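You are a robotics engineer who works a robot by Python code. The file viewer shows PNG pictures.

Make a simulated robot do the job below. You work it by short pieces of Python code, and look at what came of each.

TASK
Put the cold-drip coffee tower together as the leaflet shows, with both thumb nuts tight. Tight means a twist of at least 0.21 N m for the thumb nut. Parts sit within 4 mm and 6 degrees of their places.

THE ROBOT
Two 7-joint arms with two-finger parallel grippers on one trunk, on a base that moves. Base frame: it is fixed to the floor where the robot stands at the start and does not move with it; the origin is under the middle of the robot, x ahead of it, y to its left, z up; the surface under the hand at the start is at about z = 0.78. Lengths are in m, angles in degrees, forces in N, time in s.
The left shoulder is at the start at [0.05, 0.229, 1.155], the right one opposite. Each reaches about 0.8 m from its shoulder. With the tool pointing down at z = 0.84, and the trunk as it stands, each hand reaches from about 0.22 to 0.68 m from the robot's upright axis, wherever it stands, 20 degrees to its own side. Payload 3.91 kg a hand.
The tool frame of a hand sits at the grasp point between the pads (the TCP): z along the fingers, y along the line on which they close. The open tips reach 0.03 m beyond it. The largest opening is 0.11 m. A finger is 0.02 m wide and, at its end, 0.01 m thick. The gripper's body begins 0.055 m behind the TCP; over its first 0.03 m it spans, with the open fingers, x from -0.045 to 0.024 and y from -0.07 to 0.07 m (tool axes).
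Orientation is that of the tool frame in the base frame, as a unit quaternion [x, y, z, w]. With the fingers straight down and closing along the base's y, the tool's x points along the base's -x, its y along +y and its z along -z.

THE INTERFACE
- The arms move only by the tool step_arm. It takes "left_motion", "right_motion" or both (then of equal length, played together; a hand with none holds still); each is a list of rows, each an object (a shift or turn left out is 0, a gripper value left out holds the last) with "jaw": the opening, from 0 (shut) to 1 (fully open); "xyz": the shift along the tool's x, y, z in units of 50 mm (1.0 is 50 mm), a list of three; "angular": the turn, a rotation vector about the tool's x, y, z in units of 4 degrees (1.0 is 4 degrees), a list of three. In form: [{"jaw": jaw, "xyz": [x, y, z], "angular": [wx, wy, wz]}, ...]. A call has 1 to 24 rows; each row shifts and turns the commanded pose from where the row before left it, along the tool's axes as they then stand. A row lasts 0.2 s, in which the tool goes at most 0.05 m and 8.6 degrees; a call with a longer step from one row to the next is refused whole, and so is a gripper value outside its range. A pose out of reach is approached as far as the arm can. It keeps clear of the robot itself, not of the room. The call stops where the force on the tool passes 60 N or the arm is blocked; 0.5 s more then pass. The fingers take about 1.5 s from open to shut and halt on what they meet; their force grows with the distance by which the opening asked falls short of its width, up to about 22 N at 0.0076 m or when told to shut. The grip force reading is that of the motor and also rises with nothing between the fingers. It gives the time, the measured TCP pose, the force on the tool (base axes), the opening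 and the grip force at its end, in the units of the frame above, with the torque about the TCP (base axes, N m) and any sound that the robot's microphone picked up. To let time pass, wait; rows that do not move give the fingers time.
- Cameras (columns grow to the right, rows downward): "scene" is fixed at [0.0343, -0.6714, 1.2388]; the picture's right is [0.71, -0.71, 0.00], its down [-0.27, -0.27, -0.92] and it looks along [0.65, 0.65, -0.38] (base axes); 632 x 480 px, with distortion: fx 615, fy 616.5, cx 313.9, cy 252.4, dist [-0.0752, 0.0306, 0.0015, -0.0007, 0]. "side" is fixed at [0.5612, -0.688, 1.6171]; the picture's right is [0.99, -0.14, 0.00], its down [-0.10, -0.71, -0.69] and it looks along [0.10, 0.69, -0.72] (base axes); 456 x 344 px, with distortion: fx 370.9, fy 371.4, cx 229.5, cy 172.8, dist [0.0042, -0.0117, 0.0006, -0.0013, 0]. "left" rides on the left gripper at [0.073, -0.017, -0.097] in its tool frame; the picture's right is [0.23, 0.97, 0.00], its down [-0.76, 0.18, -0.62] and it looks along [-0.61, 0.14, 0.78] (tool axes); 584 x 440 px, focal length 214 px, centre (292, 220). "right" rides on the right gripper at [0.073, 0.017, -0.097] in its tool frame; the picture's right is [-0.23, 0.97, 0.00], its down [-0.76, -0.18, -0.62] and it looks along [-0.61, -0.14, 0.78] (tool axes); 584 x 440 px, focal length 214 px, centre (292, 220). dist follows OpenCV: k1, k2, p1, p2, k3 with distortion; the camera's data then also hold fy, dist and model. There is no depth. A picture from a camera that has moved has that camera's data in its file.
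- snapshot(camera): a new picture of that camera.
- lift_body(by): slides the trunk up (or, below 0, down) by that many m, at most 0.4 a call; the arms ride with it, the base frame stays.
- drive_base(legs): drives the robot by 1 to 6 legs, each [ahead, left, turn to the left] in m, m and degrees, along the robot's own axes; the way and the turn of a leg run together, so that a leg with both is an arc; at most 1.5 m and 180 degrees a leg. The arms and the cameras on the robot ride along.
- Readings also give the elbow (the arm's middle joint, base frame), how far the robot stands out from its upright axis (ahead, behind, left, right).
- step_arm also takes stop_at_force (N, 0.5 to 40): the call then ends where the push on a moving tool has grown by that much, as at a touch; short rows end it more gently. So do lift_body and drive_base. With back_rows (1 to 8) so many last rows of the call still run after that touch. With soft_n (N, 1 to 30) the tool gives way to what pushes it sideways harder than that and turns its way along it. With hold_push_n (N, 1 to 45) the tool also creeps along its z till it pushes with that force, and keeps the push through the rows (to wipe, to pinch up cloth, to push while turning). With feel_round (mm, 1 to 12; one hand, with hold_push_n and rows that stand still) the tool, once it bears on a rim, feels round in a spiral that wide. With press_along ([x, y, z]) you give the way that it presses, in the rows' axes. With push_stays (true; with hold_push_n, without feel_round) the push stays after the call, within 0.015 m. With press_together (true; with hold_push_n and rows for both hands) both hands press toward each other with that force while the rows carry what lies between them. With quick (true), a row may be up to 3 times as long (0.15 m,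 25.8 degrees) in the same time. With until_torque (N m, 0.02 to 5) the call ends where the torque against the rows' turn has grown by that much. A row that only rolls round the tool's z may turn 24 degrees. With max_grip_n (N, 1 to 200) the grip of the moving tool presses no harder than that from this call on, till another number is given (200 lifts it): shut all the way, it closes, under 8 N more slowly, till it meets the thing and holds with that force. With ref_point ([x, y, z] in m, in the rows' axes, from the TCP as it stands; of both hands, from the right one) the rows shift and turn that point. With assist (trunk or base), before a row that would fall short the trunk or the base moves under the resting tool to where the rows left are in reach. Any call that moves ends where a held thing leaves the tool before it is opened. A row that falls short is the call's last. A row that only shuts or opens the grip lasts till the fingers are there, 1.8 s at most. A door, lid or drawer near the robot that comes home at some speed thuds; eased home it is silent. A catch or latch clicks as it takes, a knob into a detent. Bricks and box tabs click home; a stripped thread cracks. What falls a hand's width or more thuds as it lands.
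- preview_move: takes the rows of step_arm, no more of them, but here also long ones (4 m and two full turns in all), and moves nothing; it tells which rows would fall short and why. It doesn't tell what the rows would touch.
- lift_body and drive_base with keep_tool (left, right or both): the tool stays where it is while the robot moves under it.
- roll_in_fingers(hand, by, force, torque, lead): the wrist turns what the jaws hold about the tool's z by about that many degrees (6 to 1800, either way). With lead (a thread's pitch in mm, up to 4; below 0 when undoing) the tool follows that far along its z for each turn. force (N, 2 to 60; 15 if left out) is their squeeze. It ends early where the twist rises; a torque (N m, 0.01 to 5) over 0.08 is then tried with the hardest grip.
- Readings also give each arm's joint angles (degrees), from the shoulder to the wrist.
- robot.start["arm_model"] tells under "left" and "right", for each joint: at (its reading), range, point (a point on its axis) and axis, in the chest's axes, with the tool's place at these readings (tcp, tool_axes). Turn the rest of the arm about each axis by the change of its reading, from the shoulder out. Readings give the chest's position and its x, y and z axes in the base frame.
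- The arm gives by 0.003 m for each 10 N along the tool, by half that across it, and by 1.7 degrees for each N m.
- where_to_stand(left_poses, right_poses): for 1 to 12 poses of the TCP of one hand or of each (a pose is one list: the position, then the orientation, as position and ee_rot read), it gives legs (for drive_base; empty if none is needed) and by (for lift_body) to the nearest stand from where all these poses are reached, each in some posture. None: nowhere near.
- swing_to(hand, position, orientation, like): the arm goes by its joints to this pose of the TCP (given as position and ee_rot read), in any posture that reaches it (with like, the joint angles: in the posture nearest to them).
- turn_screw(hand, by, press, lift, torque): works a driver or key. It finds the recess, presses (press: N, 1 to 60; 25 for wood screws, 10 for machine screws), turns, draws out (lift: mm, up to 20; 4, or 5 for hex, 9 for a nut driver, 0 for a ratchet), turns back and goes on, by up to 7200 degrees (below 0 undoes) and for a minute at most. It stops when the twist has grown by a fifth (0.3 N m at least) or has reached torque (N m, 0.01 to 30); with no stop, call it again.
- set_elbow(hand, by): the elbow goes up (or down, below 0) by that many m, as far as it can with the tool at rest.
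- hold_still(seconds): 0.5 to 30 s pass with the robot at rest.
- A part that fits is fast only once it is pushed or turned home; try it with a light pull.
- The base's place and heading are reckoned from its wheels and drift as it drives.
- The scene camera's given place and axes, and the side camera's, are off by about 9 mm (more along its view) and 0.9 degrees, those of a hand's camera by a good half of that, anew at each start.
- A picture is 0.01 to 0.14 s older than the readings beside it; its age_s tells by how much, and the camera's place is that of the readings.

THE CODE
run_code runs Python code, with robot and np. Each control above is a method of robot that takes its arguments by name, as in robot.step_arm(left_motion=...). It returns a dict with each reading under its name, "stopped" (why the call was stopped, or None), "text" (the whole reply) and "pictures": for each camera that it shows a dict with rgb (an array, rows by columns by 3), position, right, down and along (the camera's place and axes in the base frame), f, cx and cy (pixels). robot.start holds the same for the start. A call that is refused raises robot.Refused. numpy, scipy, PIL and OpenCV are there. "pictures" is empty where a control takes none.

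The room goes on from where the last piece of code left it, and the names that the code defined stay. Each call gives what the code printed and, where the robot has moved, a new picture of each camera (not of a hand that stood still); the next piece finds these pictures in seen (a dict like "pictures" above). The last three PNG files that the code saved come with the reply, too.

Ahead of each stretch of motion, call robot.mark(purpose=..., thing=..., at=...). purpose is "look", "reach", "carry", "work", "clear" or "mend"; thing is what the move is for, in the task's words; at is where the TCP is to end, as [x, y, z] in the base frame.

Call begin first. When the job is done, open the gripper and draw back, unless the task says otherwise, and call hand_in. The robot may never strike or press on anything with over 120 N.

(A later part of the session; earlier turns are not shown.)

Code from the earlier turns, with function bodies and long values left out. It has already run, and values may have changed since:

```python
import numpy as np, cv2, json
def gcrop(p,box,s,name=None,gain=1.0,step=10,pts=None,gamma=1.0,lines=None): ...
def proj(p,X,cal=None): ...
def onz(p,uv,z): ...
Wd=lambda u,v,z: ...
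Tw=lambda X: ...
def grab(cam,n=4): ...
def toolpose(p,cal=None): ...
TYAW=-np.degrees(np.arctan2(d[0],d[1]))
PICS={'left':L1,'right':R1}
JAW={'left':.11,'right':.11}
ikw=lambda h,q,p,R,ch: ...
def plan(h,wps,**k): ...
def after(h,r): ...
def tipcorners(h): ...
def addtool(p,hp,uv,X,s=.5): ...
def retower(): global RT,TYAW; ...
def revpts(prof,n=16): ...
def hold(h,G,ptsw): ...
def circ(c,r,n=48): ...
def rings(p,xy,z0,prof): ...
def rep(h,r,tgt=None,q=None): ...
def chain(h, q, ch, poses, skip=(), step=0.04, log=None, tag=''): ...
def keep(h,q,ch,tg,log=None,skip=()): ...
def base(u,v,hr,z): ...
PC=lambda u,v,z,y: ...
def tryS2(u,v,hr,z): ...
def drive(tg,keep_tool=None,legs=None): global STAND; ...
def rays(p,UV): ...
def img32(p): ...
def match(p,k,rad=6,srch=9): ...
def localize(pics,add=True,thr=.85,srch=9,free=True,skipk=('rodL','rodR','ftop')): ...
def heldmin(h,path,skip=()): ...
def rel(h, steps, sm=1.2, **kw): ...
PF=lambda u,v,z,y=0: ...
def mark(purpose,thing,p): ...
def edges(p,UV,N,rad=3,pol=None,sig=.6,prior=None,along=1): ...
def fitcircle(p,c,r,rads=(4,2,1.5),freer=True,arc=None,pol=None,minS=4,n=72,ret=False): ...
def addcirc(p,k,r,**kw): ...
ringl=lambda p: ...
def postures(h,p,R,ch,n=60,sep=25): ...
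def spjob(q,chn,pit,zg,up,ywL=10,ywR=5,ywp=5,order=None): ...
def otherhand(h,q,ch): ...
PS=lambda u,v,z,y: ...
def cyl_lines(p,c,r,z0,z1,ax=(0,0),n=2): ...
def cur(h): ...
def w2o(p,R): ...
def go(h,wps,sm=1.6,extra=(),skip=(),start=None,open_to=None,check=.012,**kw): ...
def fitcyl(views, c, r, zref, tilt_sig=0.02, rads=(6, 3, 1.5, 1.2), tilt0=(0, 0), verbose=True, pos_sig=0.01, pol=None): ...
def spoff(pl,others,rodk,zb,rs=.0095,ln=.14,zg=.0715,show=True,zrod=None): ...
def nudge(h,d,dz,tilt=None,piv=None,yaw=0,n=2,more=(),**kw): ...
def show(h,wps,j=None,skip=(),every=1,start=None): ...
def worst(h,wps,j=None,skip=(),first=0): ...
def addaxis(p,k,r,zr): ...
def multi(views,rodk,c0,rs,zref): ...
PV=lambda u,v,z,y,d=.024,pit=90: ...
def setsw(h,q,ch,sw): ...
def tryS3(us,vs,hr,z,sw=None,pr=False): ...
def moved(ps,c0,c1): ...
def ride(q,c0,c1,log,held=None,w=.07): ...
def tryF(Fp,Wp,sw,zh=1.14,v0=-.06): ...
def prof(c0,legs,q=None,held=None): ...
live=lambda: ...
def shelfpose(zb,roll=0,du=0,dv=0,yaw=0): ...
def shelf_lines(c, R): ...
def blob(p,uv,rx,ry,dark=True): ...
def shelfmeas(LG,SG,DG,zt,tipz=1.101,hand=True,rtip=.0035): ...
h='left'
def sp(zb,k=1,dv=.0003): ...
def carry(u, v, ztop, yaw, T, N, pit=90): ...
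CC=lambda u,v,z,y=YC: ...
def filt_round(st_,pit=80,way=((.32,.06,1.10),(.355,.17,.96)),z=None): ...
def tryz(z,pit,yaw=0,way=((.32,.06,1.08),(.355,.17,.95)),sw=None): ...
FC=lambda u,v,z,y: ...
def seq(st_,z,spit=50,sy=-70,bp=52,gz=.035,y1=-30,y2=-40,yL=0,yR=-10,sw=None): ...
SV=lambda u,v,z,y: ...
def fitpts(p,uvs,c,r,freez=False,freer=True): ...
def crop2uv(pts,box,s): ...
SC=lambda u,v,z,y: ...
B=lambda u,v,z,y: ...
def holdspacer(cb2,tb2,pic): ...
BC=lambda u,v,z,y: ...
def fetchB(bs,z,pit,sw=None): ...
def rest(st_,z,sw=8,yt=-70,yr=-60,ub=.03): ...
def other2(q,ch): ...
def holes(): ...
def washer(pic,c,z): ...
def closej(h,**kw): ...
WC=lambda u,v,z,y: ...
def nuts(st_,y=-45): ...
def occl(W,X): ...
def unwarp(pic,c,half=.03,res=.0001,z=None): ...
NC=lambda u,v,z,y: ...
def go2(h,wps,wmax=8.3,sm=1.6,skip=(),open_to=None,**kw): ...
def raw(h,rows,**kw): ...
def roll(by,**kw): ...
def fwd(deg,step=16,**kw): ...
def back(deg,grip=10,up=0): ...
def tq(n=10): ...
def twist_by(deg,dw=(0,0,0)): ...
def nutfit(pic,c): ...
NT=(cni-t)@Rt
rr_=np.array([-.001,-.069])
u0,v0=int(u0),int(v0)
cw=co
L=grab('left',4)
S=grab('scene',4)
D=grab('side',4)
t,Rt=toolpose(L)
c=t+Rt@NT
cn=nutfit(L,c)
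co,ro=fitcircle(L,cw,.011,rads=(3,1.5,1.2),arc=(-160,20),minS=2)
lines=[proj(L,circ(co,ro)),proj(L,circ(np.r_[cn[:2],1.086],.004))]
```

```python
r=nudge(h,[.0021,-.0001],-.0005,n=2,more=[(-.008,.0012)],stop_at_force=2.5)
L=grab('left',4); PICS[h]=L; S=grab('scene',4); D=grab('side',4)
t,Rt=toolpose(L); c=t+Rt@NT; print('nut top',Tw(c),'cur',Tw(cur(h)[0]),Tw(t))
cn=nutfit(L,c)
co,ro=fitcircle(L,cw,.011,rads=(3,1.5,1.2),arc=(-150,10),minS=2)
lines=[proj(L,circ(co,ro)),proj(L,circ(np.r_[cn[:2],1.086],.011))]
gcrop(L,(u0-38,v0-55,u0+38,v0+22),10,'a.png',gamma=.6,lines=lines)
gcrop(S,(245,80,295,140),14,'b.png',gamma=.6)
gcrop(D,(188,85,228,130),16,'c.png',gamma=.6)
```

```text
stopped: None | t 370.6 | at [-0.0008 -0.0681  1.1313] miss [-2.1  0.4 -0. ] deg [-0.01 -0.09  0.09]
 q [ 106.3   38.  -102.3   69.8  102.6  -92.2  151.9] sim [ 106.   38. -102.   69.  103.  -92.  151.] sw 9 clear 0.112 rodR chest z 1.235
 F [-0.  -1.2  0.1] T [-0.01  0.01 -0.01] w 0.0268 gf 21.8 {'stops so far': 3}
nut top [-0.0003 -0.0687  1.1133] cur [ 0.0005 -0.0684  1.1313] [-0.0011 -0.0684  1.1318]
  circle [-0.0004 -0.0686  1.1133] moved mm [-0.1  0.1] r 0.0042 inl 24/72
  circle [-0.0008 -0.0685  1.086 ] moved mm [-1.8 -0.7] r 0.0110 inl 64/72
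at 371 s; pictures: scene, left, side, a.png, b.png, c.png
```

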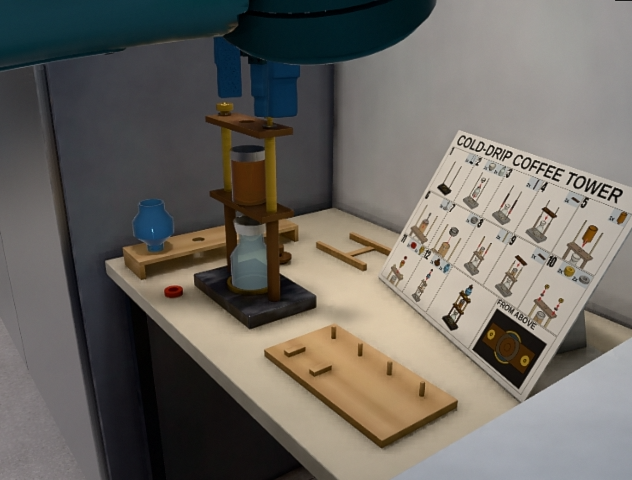

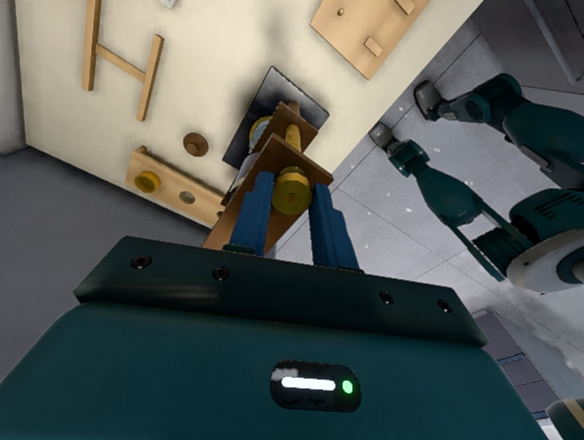

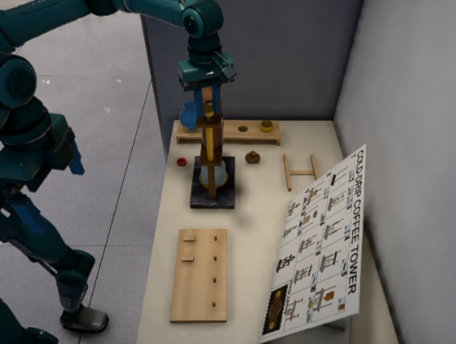

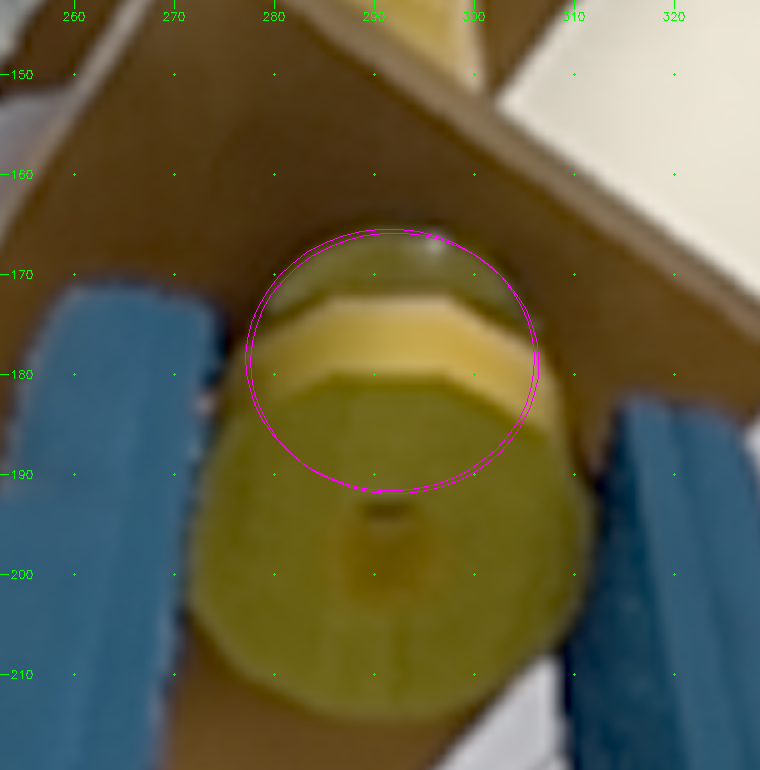

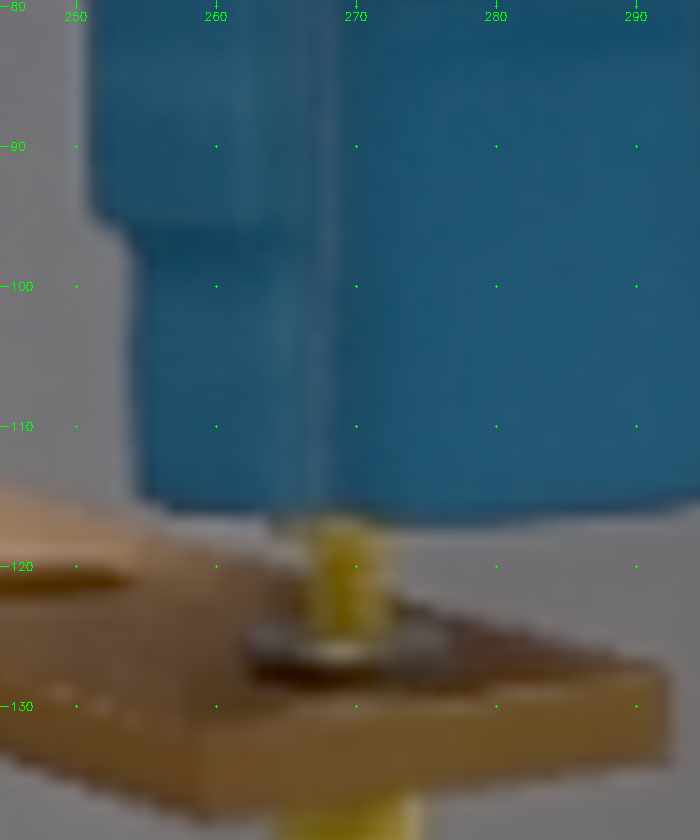

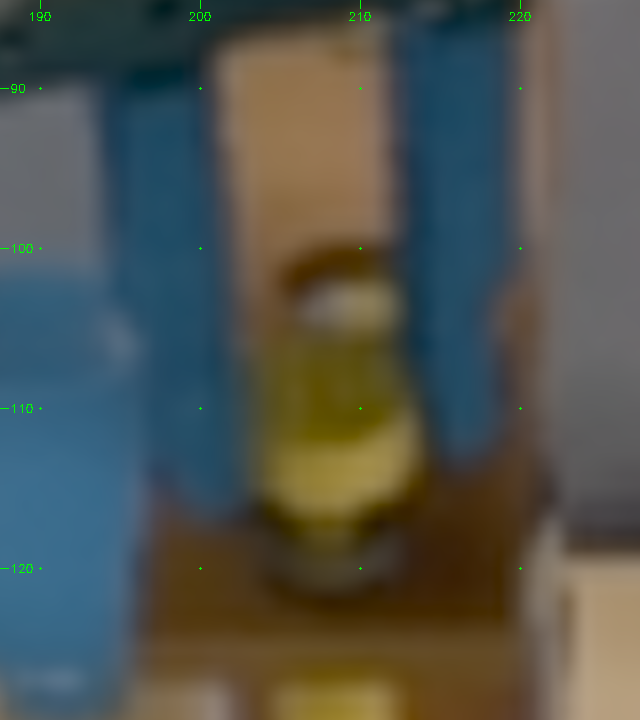

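```python
r=rel(h,[(0,0,-.010,.0015)],stop_at_force=2.5)
t=np.array(r['left_position']) if 'left_position' in r else None
print('nut top z',cur(h)[0][2]-NT[2]); print([k for k in r.keys()])
```

```text
stopped: stopped in row 8 (left hand): the force on the tool changed by as much as was asked; the commanded pose now lies on the row's line, as far along as the tool got | t 372.6 | at [-0.0003 -0.0684  1.1247] miss [-0.8 -0.1  3.4] deg [ 0.01 -0.03  0.14]
 q [ 105.6   38.2 -102.2   70.   102.2  -91.7  152. ] sim [ 106.   38. -103.   70.  102.  -91.  152.] sw 9 clear 0.105 rodR chest z 1.2349
 F [ 1.3 -0.2 -0.6] T [0.02 0.01 0.02] w 0.0268 gf 22.3 {'stops so far': 3, 'stopped in row 8 (left hand)': "the force on the tool changed by as much as was asked; the commanded pose now lies on the row's line, as far along as the tool got"}
nut top z 1.1061315357038028
['stopped', 'text', 'time_s', 'left_position', 'left_ee_rot', 'left_force', 'left_ft_torque', 'left_gripper_width', 'left_gripper_force', 'left_joint angles', 'left_elbow', 'right_position', 'right_ee_rot', 'right_force', 'right_ft_torque', 'right_gripper_width', 'right_gripper_force', 'right_joint angles', 'right_elbow', "left joints allow a turn about the tool's z of", 'trunk travel left (down, up)', 'robot x, y, heading', 'stands out', 'chest position', 'chest axes', 'stops so far', 'stopped in row 8 (left hand)', 'pictures']
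at 373 s; pictures: scene, left, side
```

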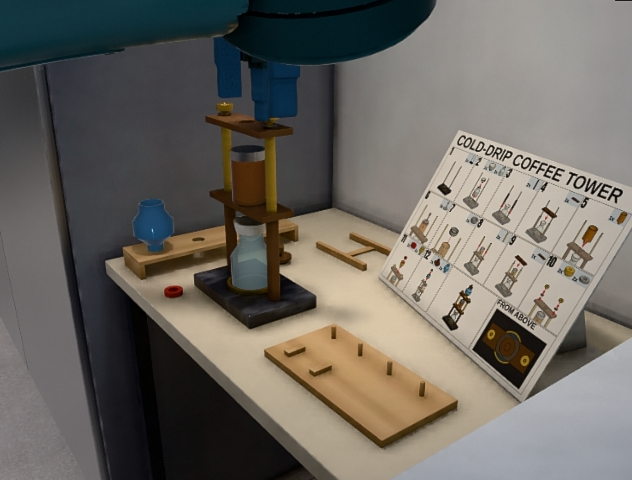

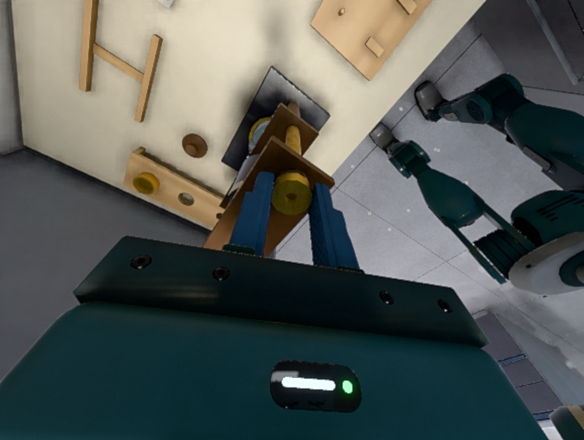

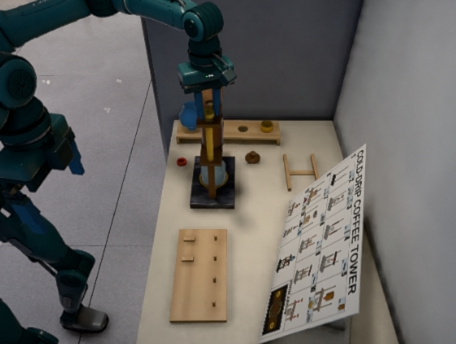

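```python
mark('work','thumb nut',Wd(0,-.0685,1.121))
r=fwd(297,16,hold_push_n=2,until_torque=.12)
L=grab('left',4); PICS[h]=L; S=grab('scene',4)
gcrop(L,(u0-38,v0-55,u0+38,v0+22),10,'a.png',gamma=.6)
gcrop(S,(245,80,295,140),14,'b.png',gamma=.6)
```

```text
stopped: None | t 377.0 | at [-0.0001 -0.0689  1.1243]
 q [  93.9   38.5  -81.7   70.    89.2 -100.9 -144.1] sim None sw -7 clear 0.104 rodR chest z 1.235
 F [2.1 2.1 0.3] T [0.01 0.01 0.01] w 0.0268 gf 22.1 {'stops so far': 3}
turned 297.0 dz -0.44
at 377 s; pictures: scene, left, side, a.png, b.png
```

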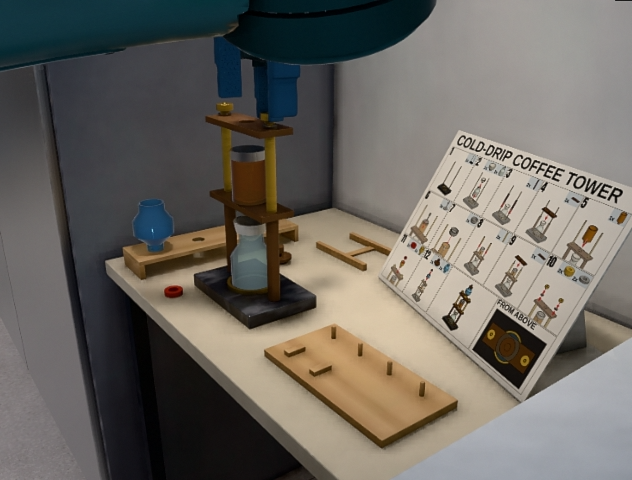

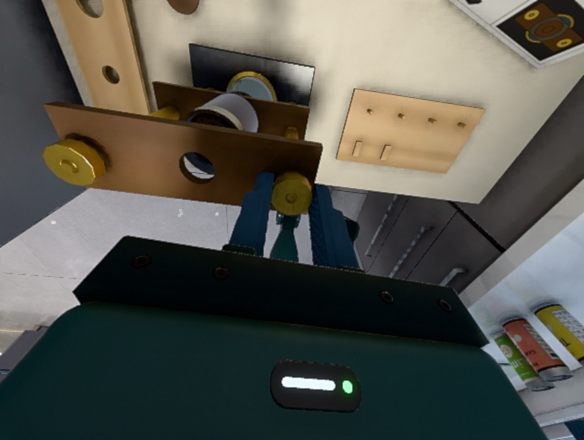

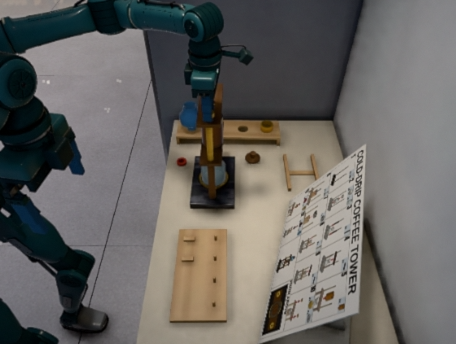

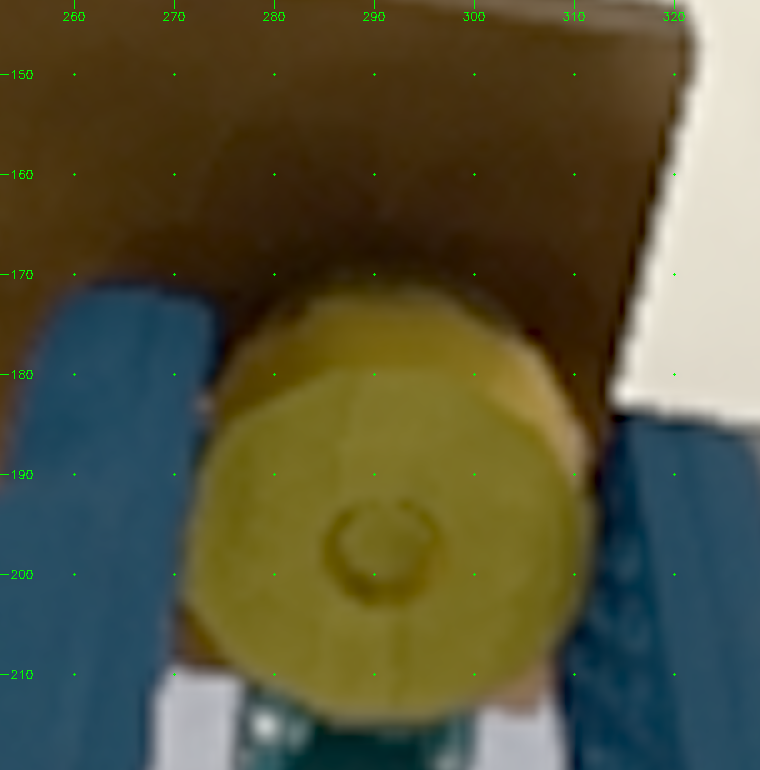

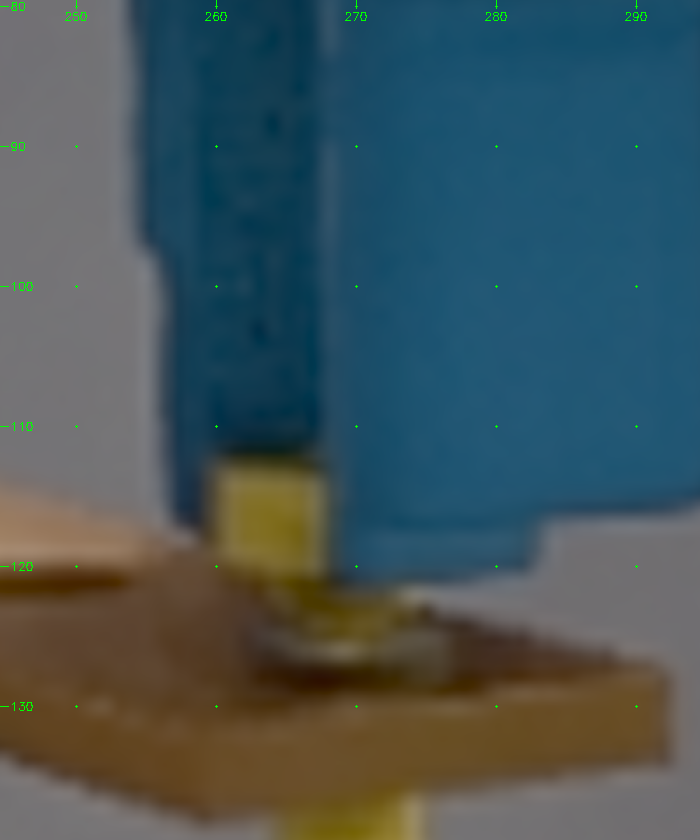

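```python
tot=297
for k in range(2):
    r=back(300,grip=10)
    r=fwd(300,16,hold_push_n=1.5,until_torque=.1); tot+=300
    if r['stopped']: break
L=grab('left',4); PICS[h]=L; S=grab('scene',4)
gcrop(L,(u0-38,v0-55,u0+38,v0+22),10,'a.png',gamma=.6)
gcrop(S,(245,80,295,140),14,'b.png',gamma=.6)
```

```text
stopped: None | t 382.3 | at [ 0.     -0.0691  1.1242]
 q [  93.2   38.4  -80.9   70.3   88.3 -101.1  156.3] sim None sw -8 clear 0.105 rodR chest z 1.2381
 F [3.5 0.7 0.6] T [ 0.01 -0.02 -0.05] w 0.0268 gf 8.4 {'stops so far': 3}
stopped: None | t 386.8 | at [-0.0003 -0.0682  1.1226]
 q [  89.3   38.   -74.2   70.5   84.1 -103.9 -144.5] sim None sw -13 clear 0.104 rodR chest z 1.2381
 F [2.3 1.6 0.3] T [ 0.   -0.03  0.04] w 0.0256 gf 8.7 {'stops so far': 3}
turned 300.5 dz -1.62
stopped: None | t 391.9 | at [ 0.0002 -0.0702  1.1225]
 q [  86.2   36.8  -68.2   70.4   79.7 -107.1  155.8] sim None sw -18 clear 0.103 rodR chest z 1.236
 F [3.2 0.6 0.4] T [-0.01 -0.06 -0.02] w 0.0273 gf 8.3 {'stops so far': 3}
stopped: None | t 396.3 | at [-0.0007 -0.0678  1.1206]
 q [  87.1   37.4  -70.2   70.6   81.  -105.8 -144.3] sim None sw -16 clear 0.102 rodR chest z 1.236
 F [3.4 3.9 2.2] T [ 0.05 -0.    0.02] w 0.0271 gf 10.9 {'stops so far': 3}
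turned 300.2 dz -1.84
at 396 s; pictures: scene, left, side, a.png, b.png
```

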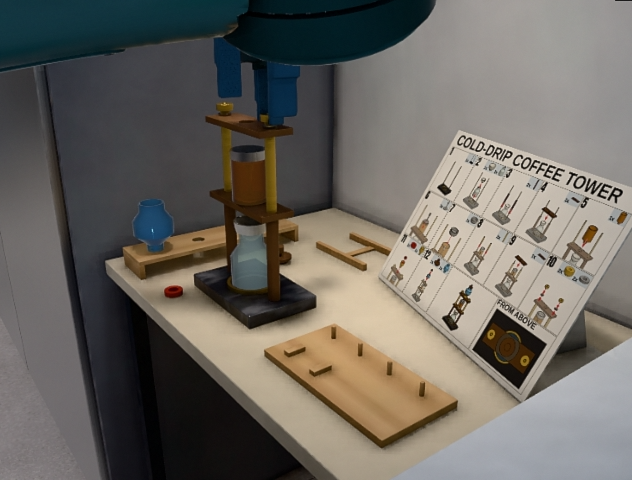

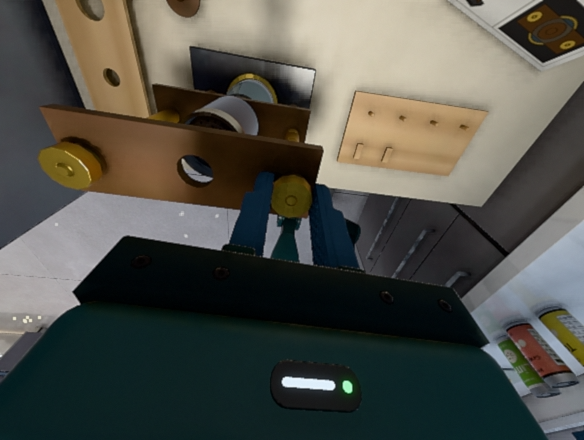

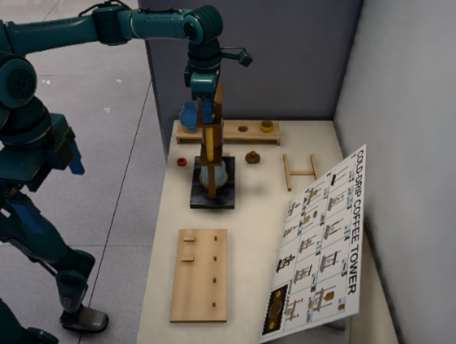

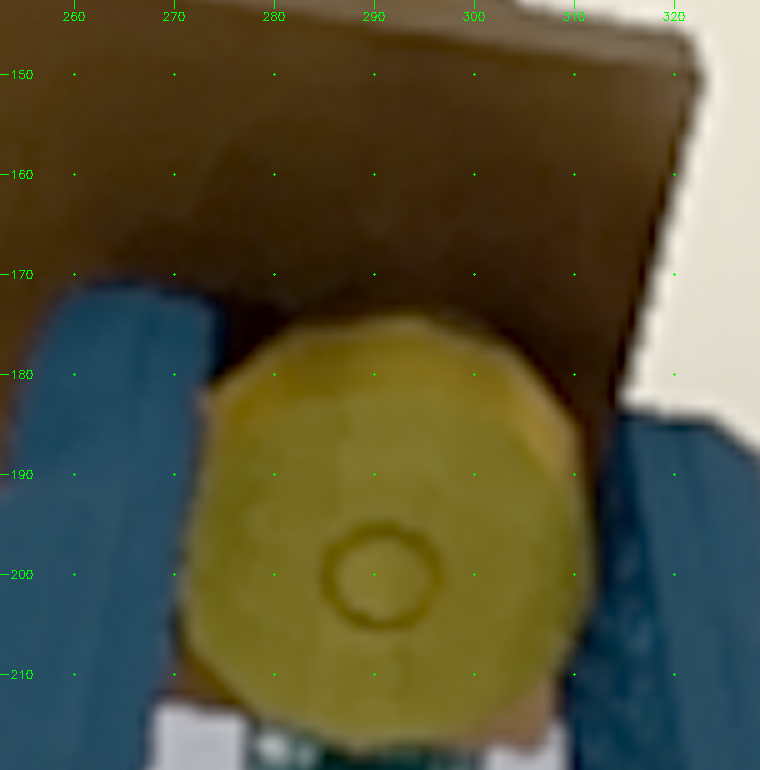

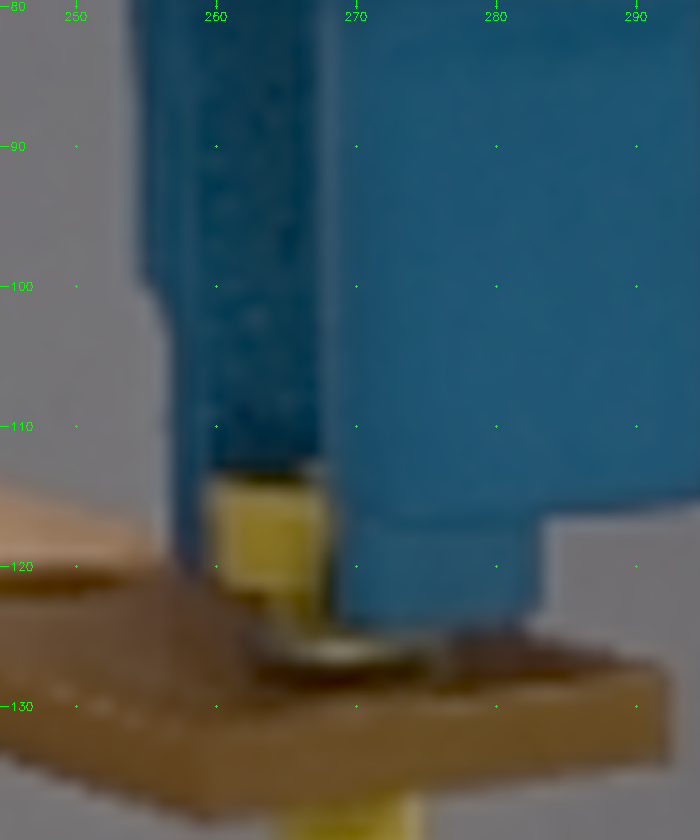

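```python
def back2(deg,grip=10,d=(0,0,0)):
    R=cur(h)[1]; n=int(np.ceil(deg/21))+1; w_=np.r_[.5,np.ones(n-2),.5]; w_*=(deg-6)/w_.sum()
    rows=[{'jaw':round(.04/.11,4)},{'xyz':[float(x) for x in R.T@np.array(d)/.05],'angular':[0,0,-1.5]}]+[{'angular':[0,0,-float(a_)/4]} for a_ in w_]
    r=raw(h,rows+[{'jaw':0.0}],max_grip_n=grip); JAW[h]=0; return r
r=back2(300,10,(.0006,.0003,.001))
r=fwd(300,15,hold_push_n=1.2,until_torque=.1); tot+=300
L=grab('left',4); PICS[h]=L; S=grab('scene',4)
gcrop(L,(u0-38,v0-55,u0+38,v0+22),10,'a.png',gamma=.6)
gcrop(S,(245,80,295,140),14,'b.png',gamma=.6)
```

```text
stopped: None | t 401.7 | at [-0.0008 -0.0696  1.1214]
 q [  87.9   37.2  -70.8   70.    81.8 -106.   155.6] sim None sw -16 clear 0.103 rodR chest z 1.2333
 F [ 0.1 -0.9  0.1] T [ 0.05 -0.   -0.01] w 0.0273 gf 8.3 {'stops so far': 3}
stopped: None | t 406.5 | at [-0.001  -0.0681  1.1206]
 q [  87.8   37.3  -70.9   70.1   81.9 -106.1 -144.6] sim None sw -16 clear 0.102 rodR chest z 1.2329
 F [-3.5  2.   1.5] T [0.07 0.12 0.04] w 0.0256 gf 10.9 {'stops so far': 3}
turned 300.2 dz -0.81
at 407 s; pictures: scene, side, a.png, b.png
```

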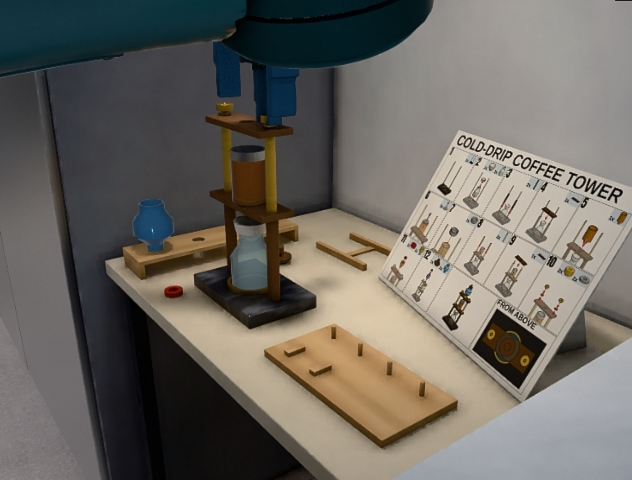

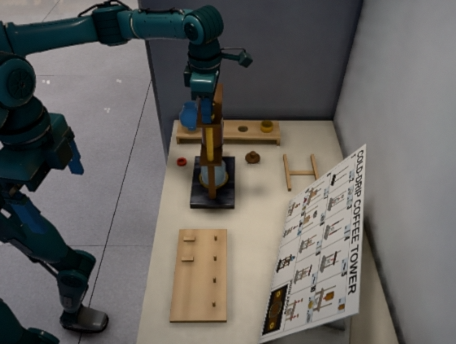

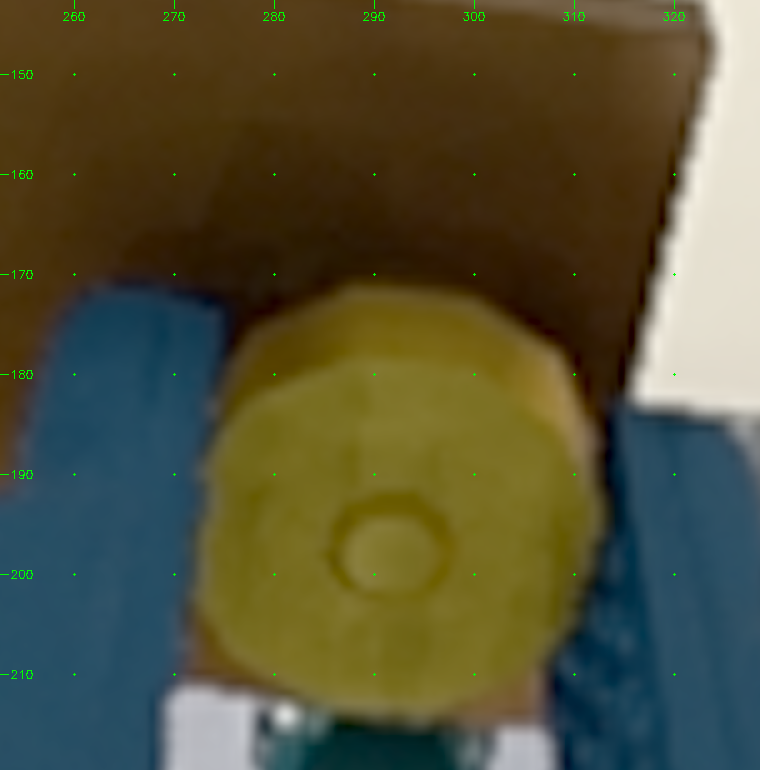

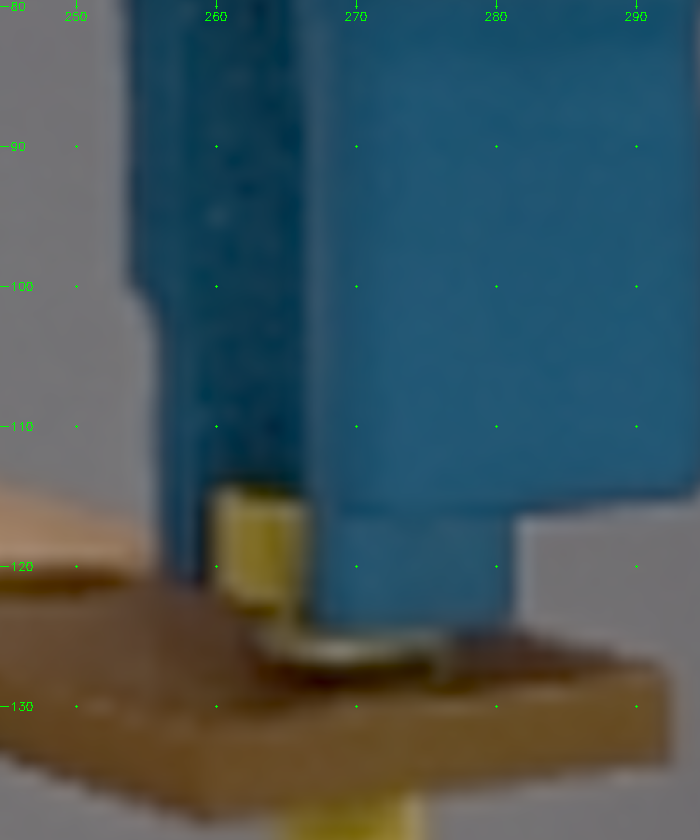

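```python
r=back2(300,10,(-.0002,.0003,.001))
r=fwd(299,13,hold_push_n=1.2,until_torque=.1); tot+=299
L=grab('left',4); PICS[h]=L; S=grab('scene',4)
gcrop(L,(u0-38,v0-55,u0+38,v0+22),10,'a.png',gamma=.6)
gcrop(S,(245,80,295,140),14,'b.png',gamma=.6)
```

```text
stopped: None | t 411.9 | at [-0.0004 -0.0686  1.1207]
 q [  85.7   37.   -67.3   70.6   79.4 -107.3  155.5] sim None sw -19 clear 0.102 rodR chest z 1.2347
 F [ 2.4 -0.5  0.1] T [-0.02 -0.02  0.  ] w 0.0272 gf 8.7 {'stops so far': 3}
stopped: None | t 417.9 | at [-0.0007 -0.068   1.1183]
 q [  86.9   37.4  -69.8   70.5   81.1 -106.1 -143.4] sim None sw -17 clear 0.101 rodR chest z 1.2345
 F [0.8 1.1 2.8] T [ 0.04  0.02 -0.03] w 0.0258 gf 11.2 {'stops so far': 3}
turned 299.1 dz -2.43
at 418 s; pictures: scene, side, a.png, b.png
```

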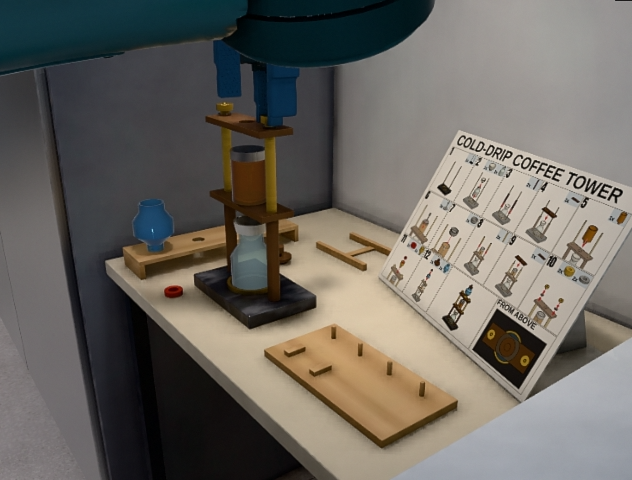

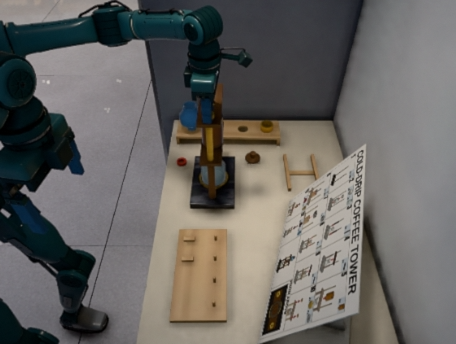

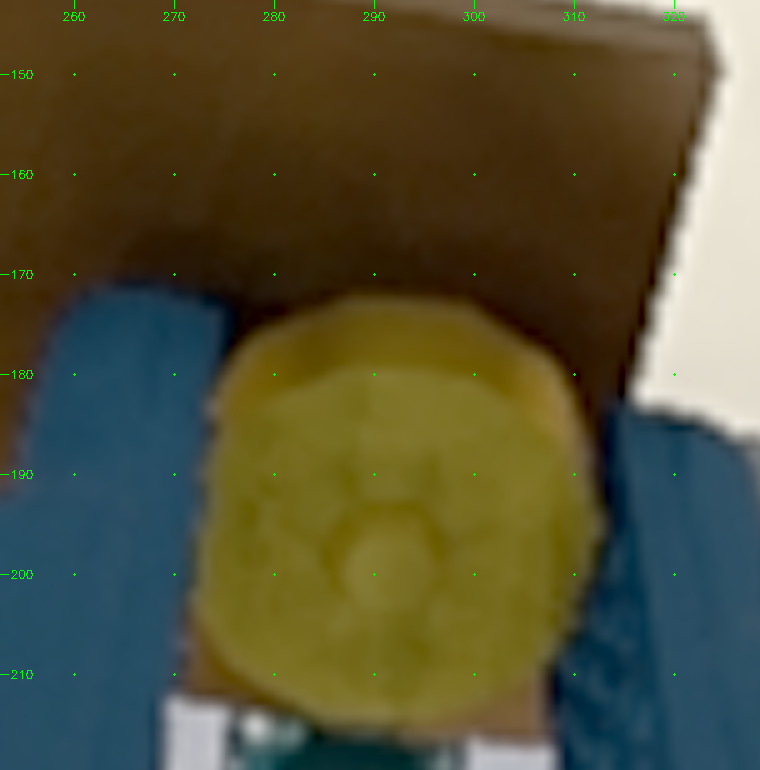

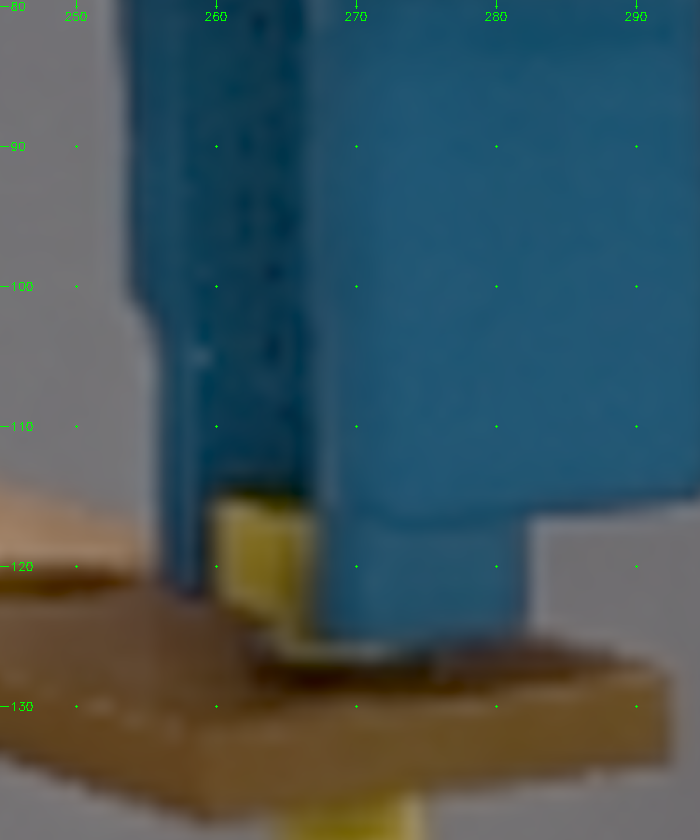

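```python
r=back2(270,10,(0,.0001,.0015))
r=fwd(230,10,hold_push_n=1.0,until_torque=.1)
```

```text
stopped: None | t 422.9 | at [-0.0007 -0.0687  1.1199]
 q [  88.3   37.6  -71.9   70.2   82.6 -105.3  126.6] sim None sw -15 clear 0.101 rodR chest z 1.2331
 F [ 0.6  0.3 -1.1] T [ 0.01  0.06 -0.02] w 0.0258 gf 8.5 {'stops so far': 3}
stopped: stopped in row 2 (left hand): the torque grew by the amount asked; the commanded pose is now the measured one | t 423.8 | at [-0.0006 -0.0682  1.1199]
 q [  88.1   37.5  -71.5   70.1   82.3 -105.6  125.2] sim None sw -15 clear 0.101 rodR chest z 1.2331
 F [ 0.6 -0.1 -0.3] T [ 0.01  0.01 -0.07] w 0.0258 gf 8.1 {'stops so far': 3, 'stopped in row 2 (left hand)': 'the torque grew by the amount asked; the commanded pose is now the measured one'}
turned 1.3 dz -0.03
at 424 s; pictures: scene, left, side
```

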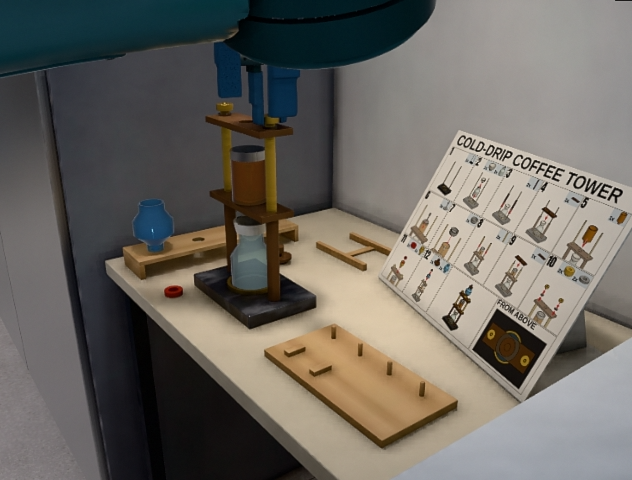

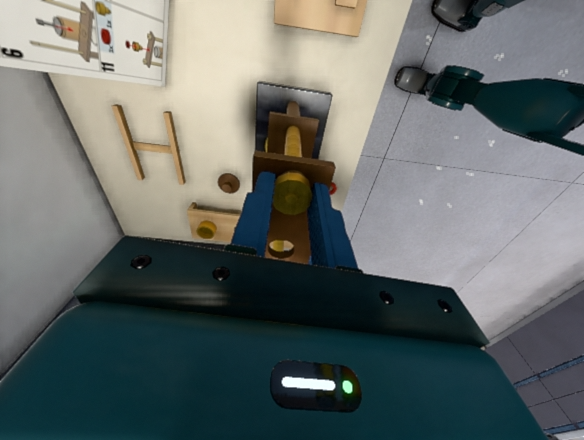

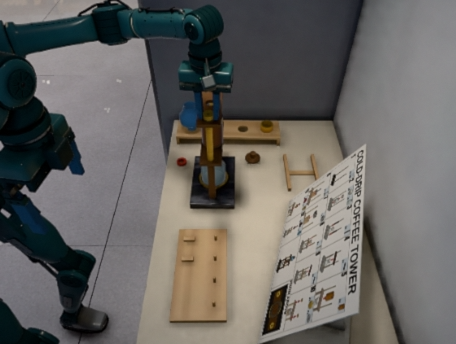

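```python
r=raw(h,[{'jaw':0.0}]+[{'angular':[0,0,.5]}]*4,max_grip_n=200)
print(r['left_ft_torque'])
```

```text
stopped: None | t 425.1 | at [-0.0004 -0.0681  1.1196]
 q [  88.    37.5  -71.4   70.1   82.3 -105.6  117.4] sim None sw -15 clear 0.101 rodR chest z 1.2331
 F [-0.5 -0.4 -0.5] T [-0.    0.01  0.2 ] w 0.0253 gf 21.2 {'stops so far': 3}
[0.0, 0.01, 0.2]
at 425 s; pictures: scene, left, side
```

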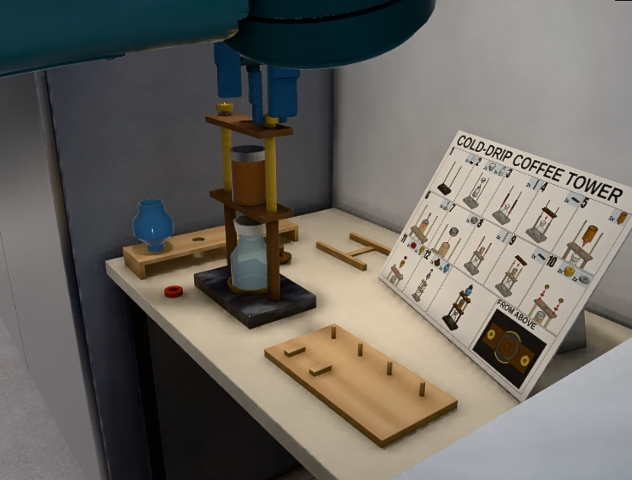

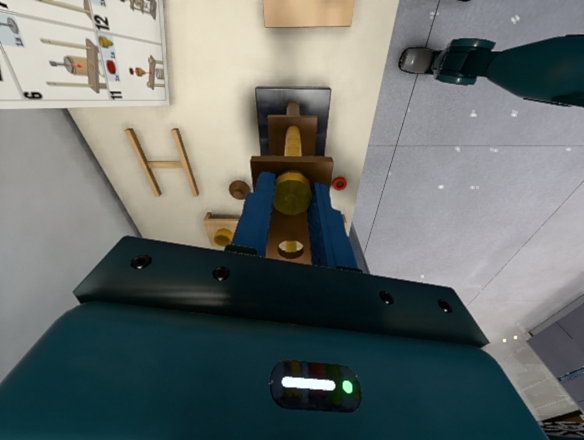

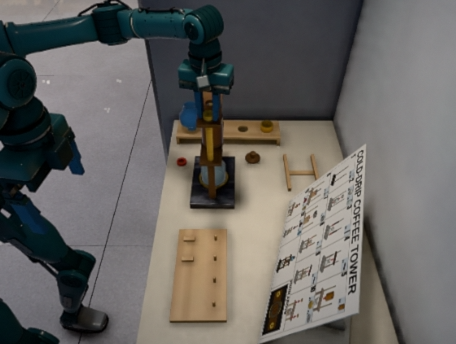

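```python
r=twist_by(12)
print(r['left_ft_torque'])
```

```text
stopped: None | t 426.6 | at [-0.0005 -0.068   1.1195]
 q [  88.    37.5  -71.3   70.    82.3 -105.6  105.6] sim None sw -15 clear 0.101 rodR chest z 1.2331
 F [-0.1 -0.9 -0.8] T [0.01 0.   0.32] w 0.0253 gf 21.6 {'stops so far': 3}
[0.01, 0.0, 0.32]
at 427 s; pictures: scene, left, side
```

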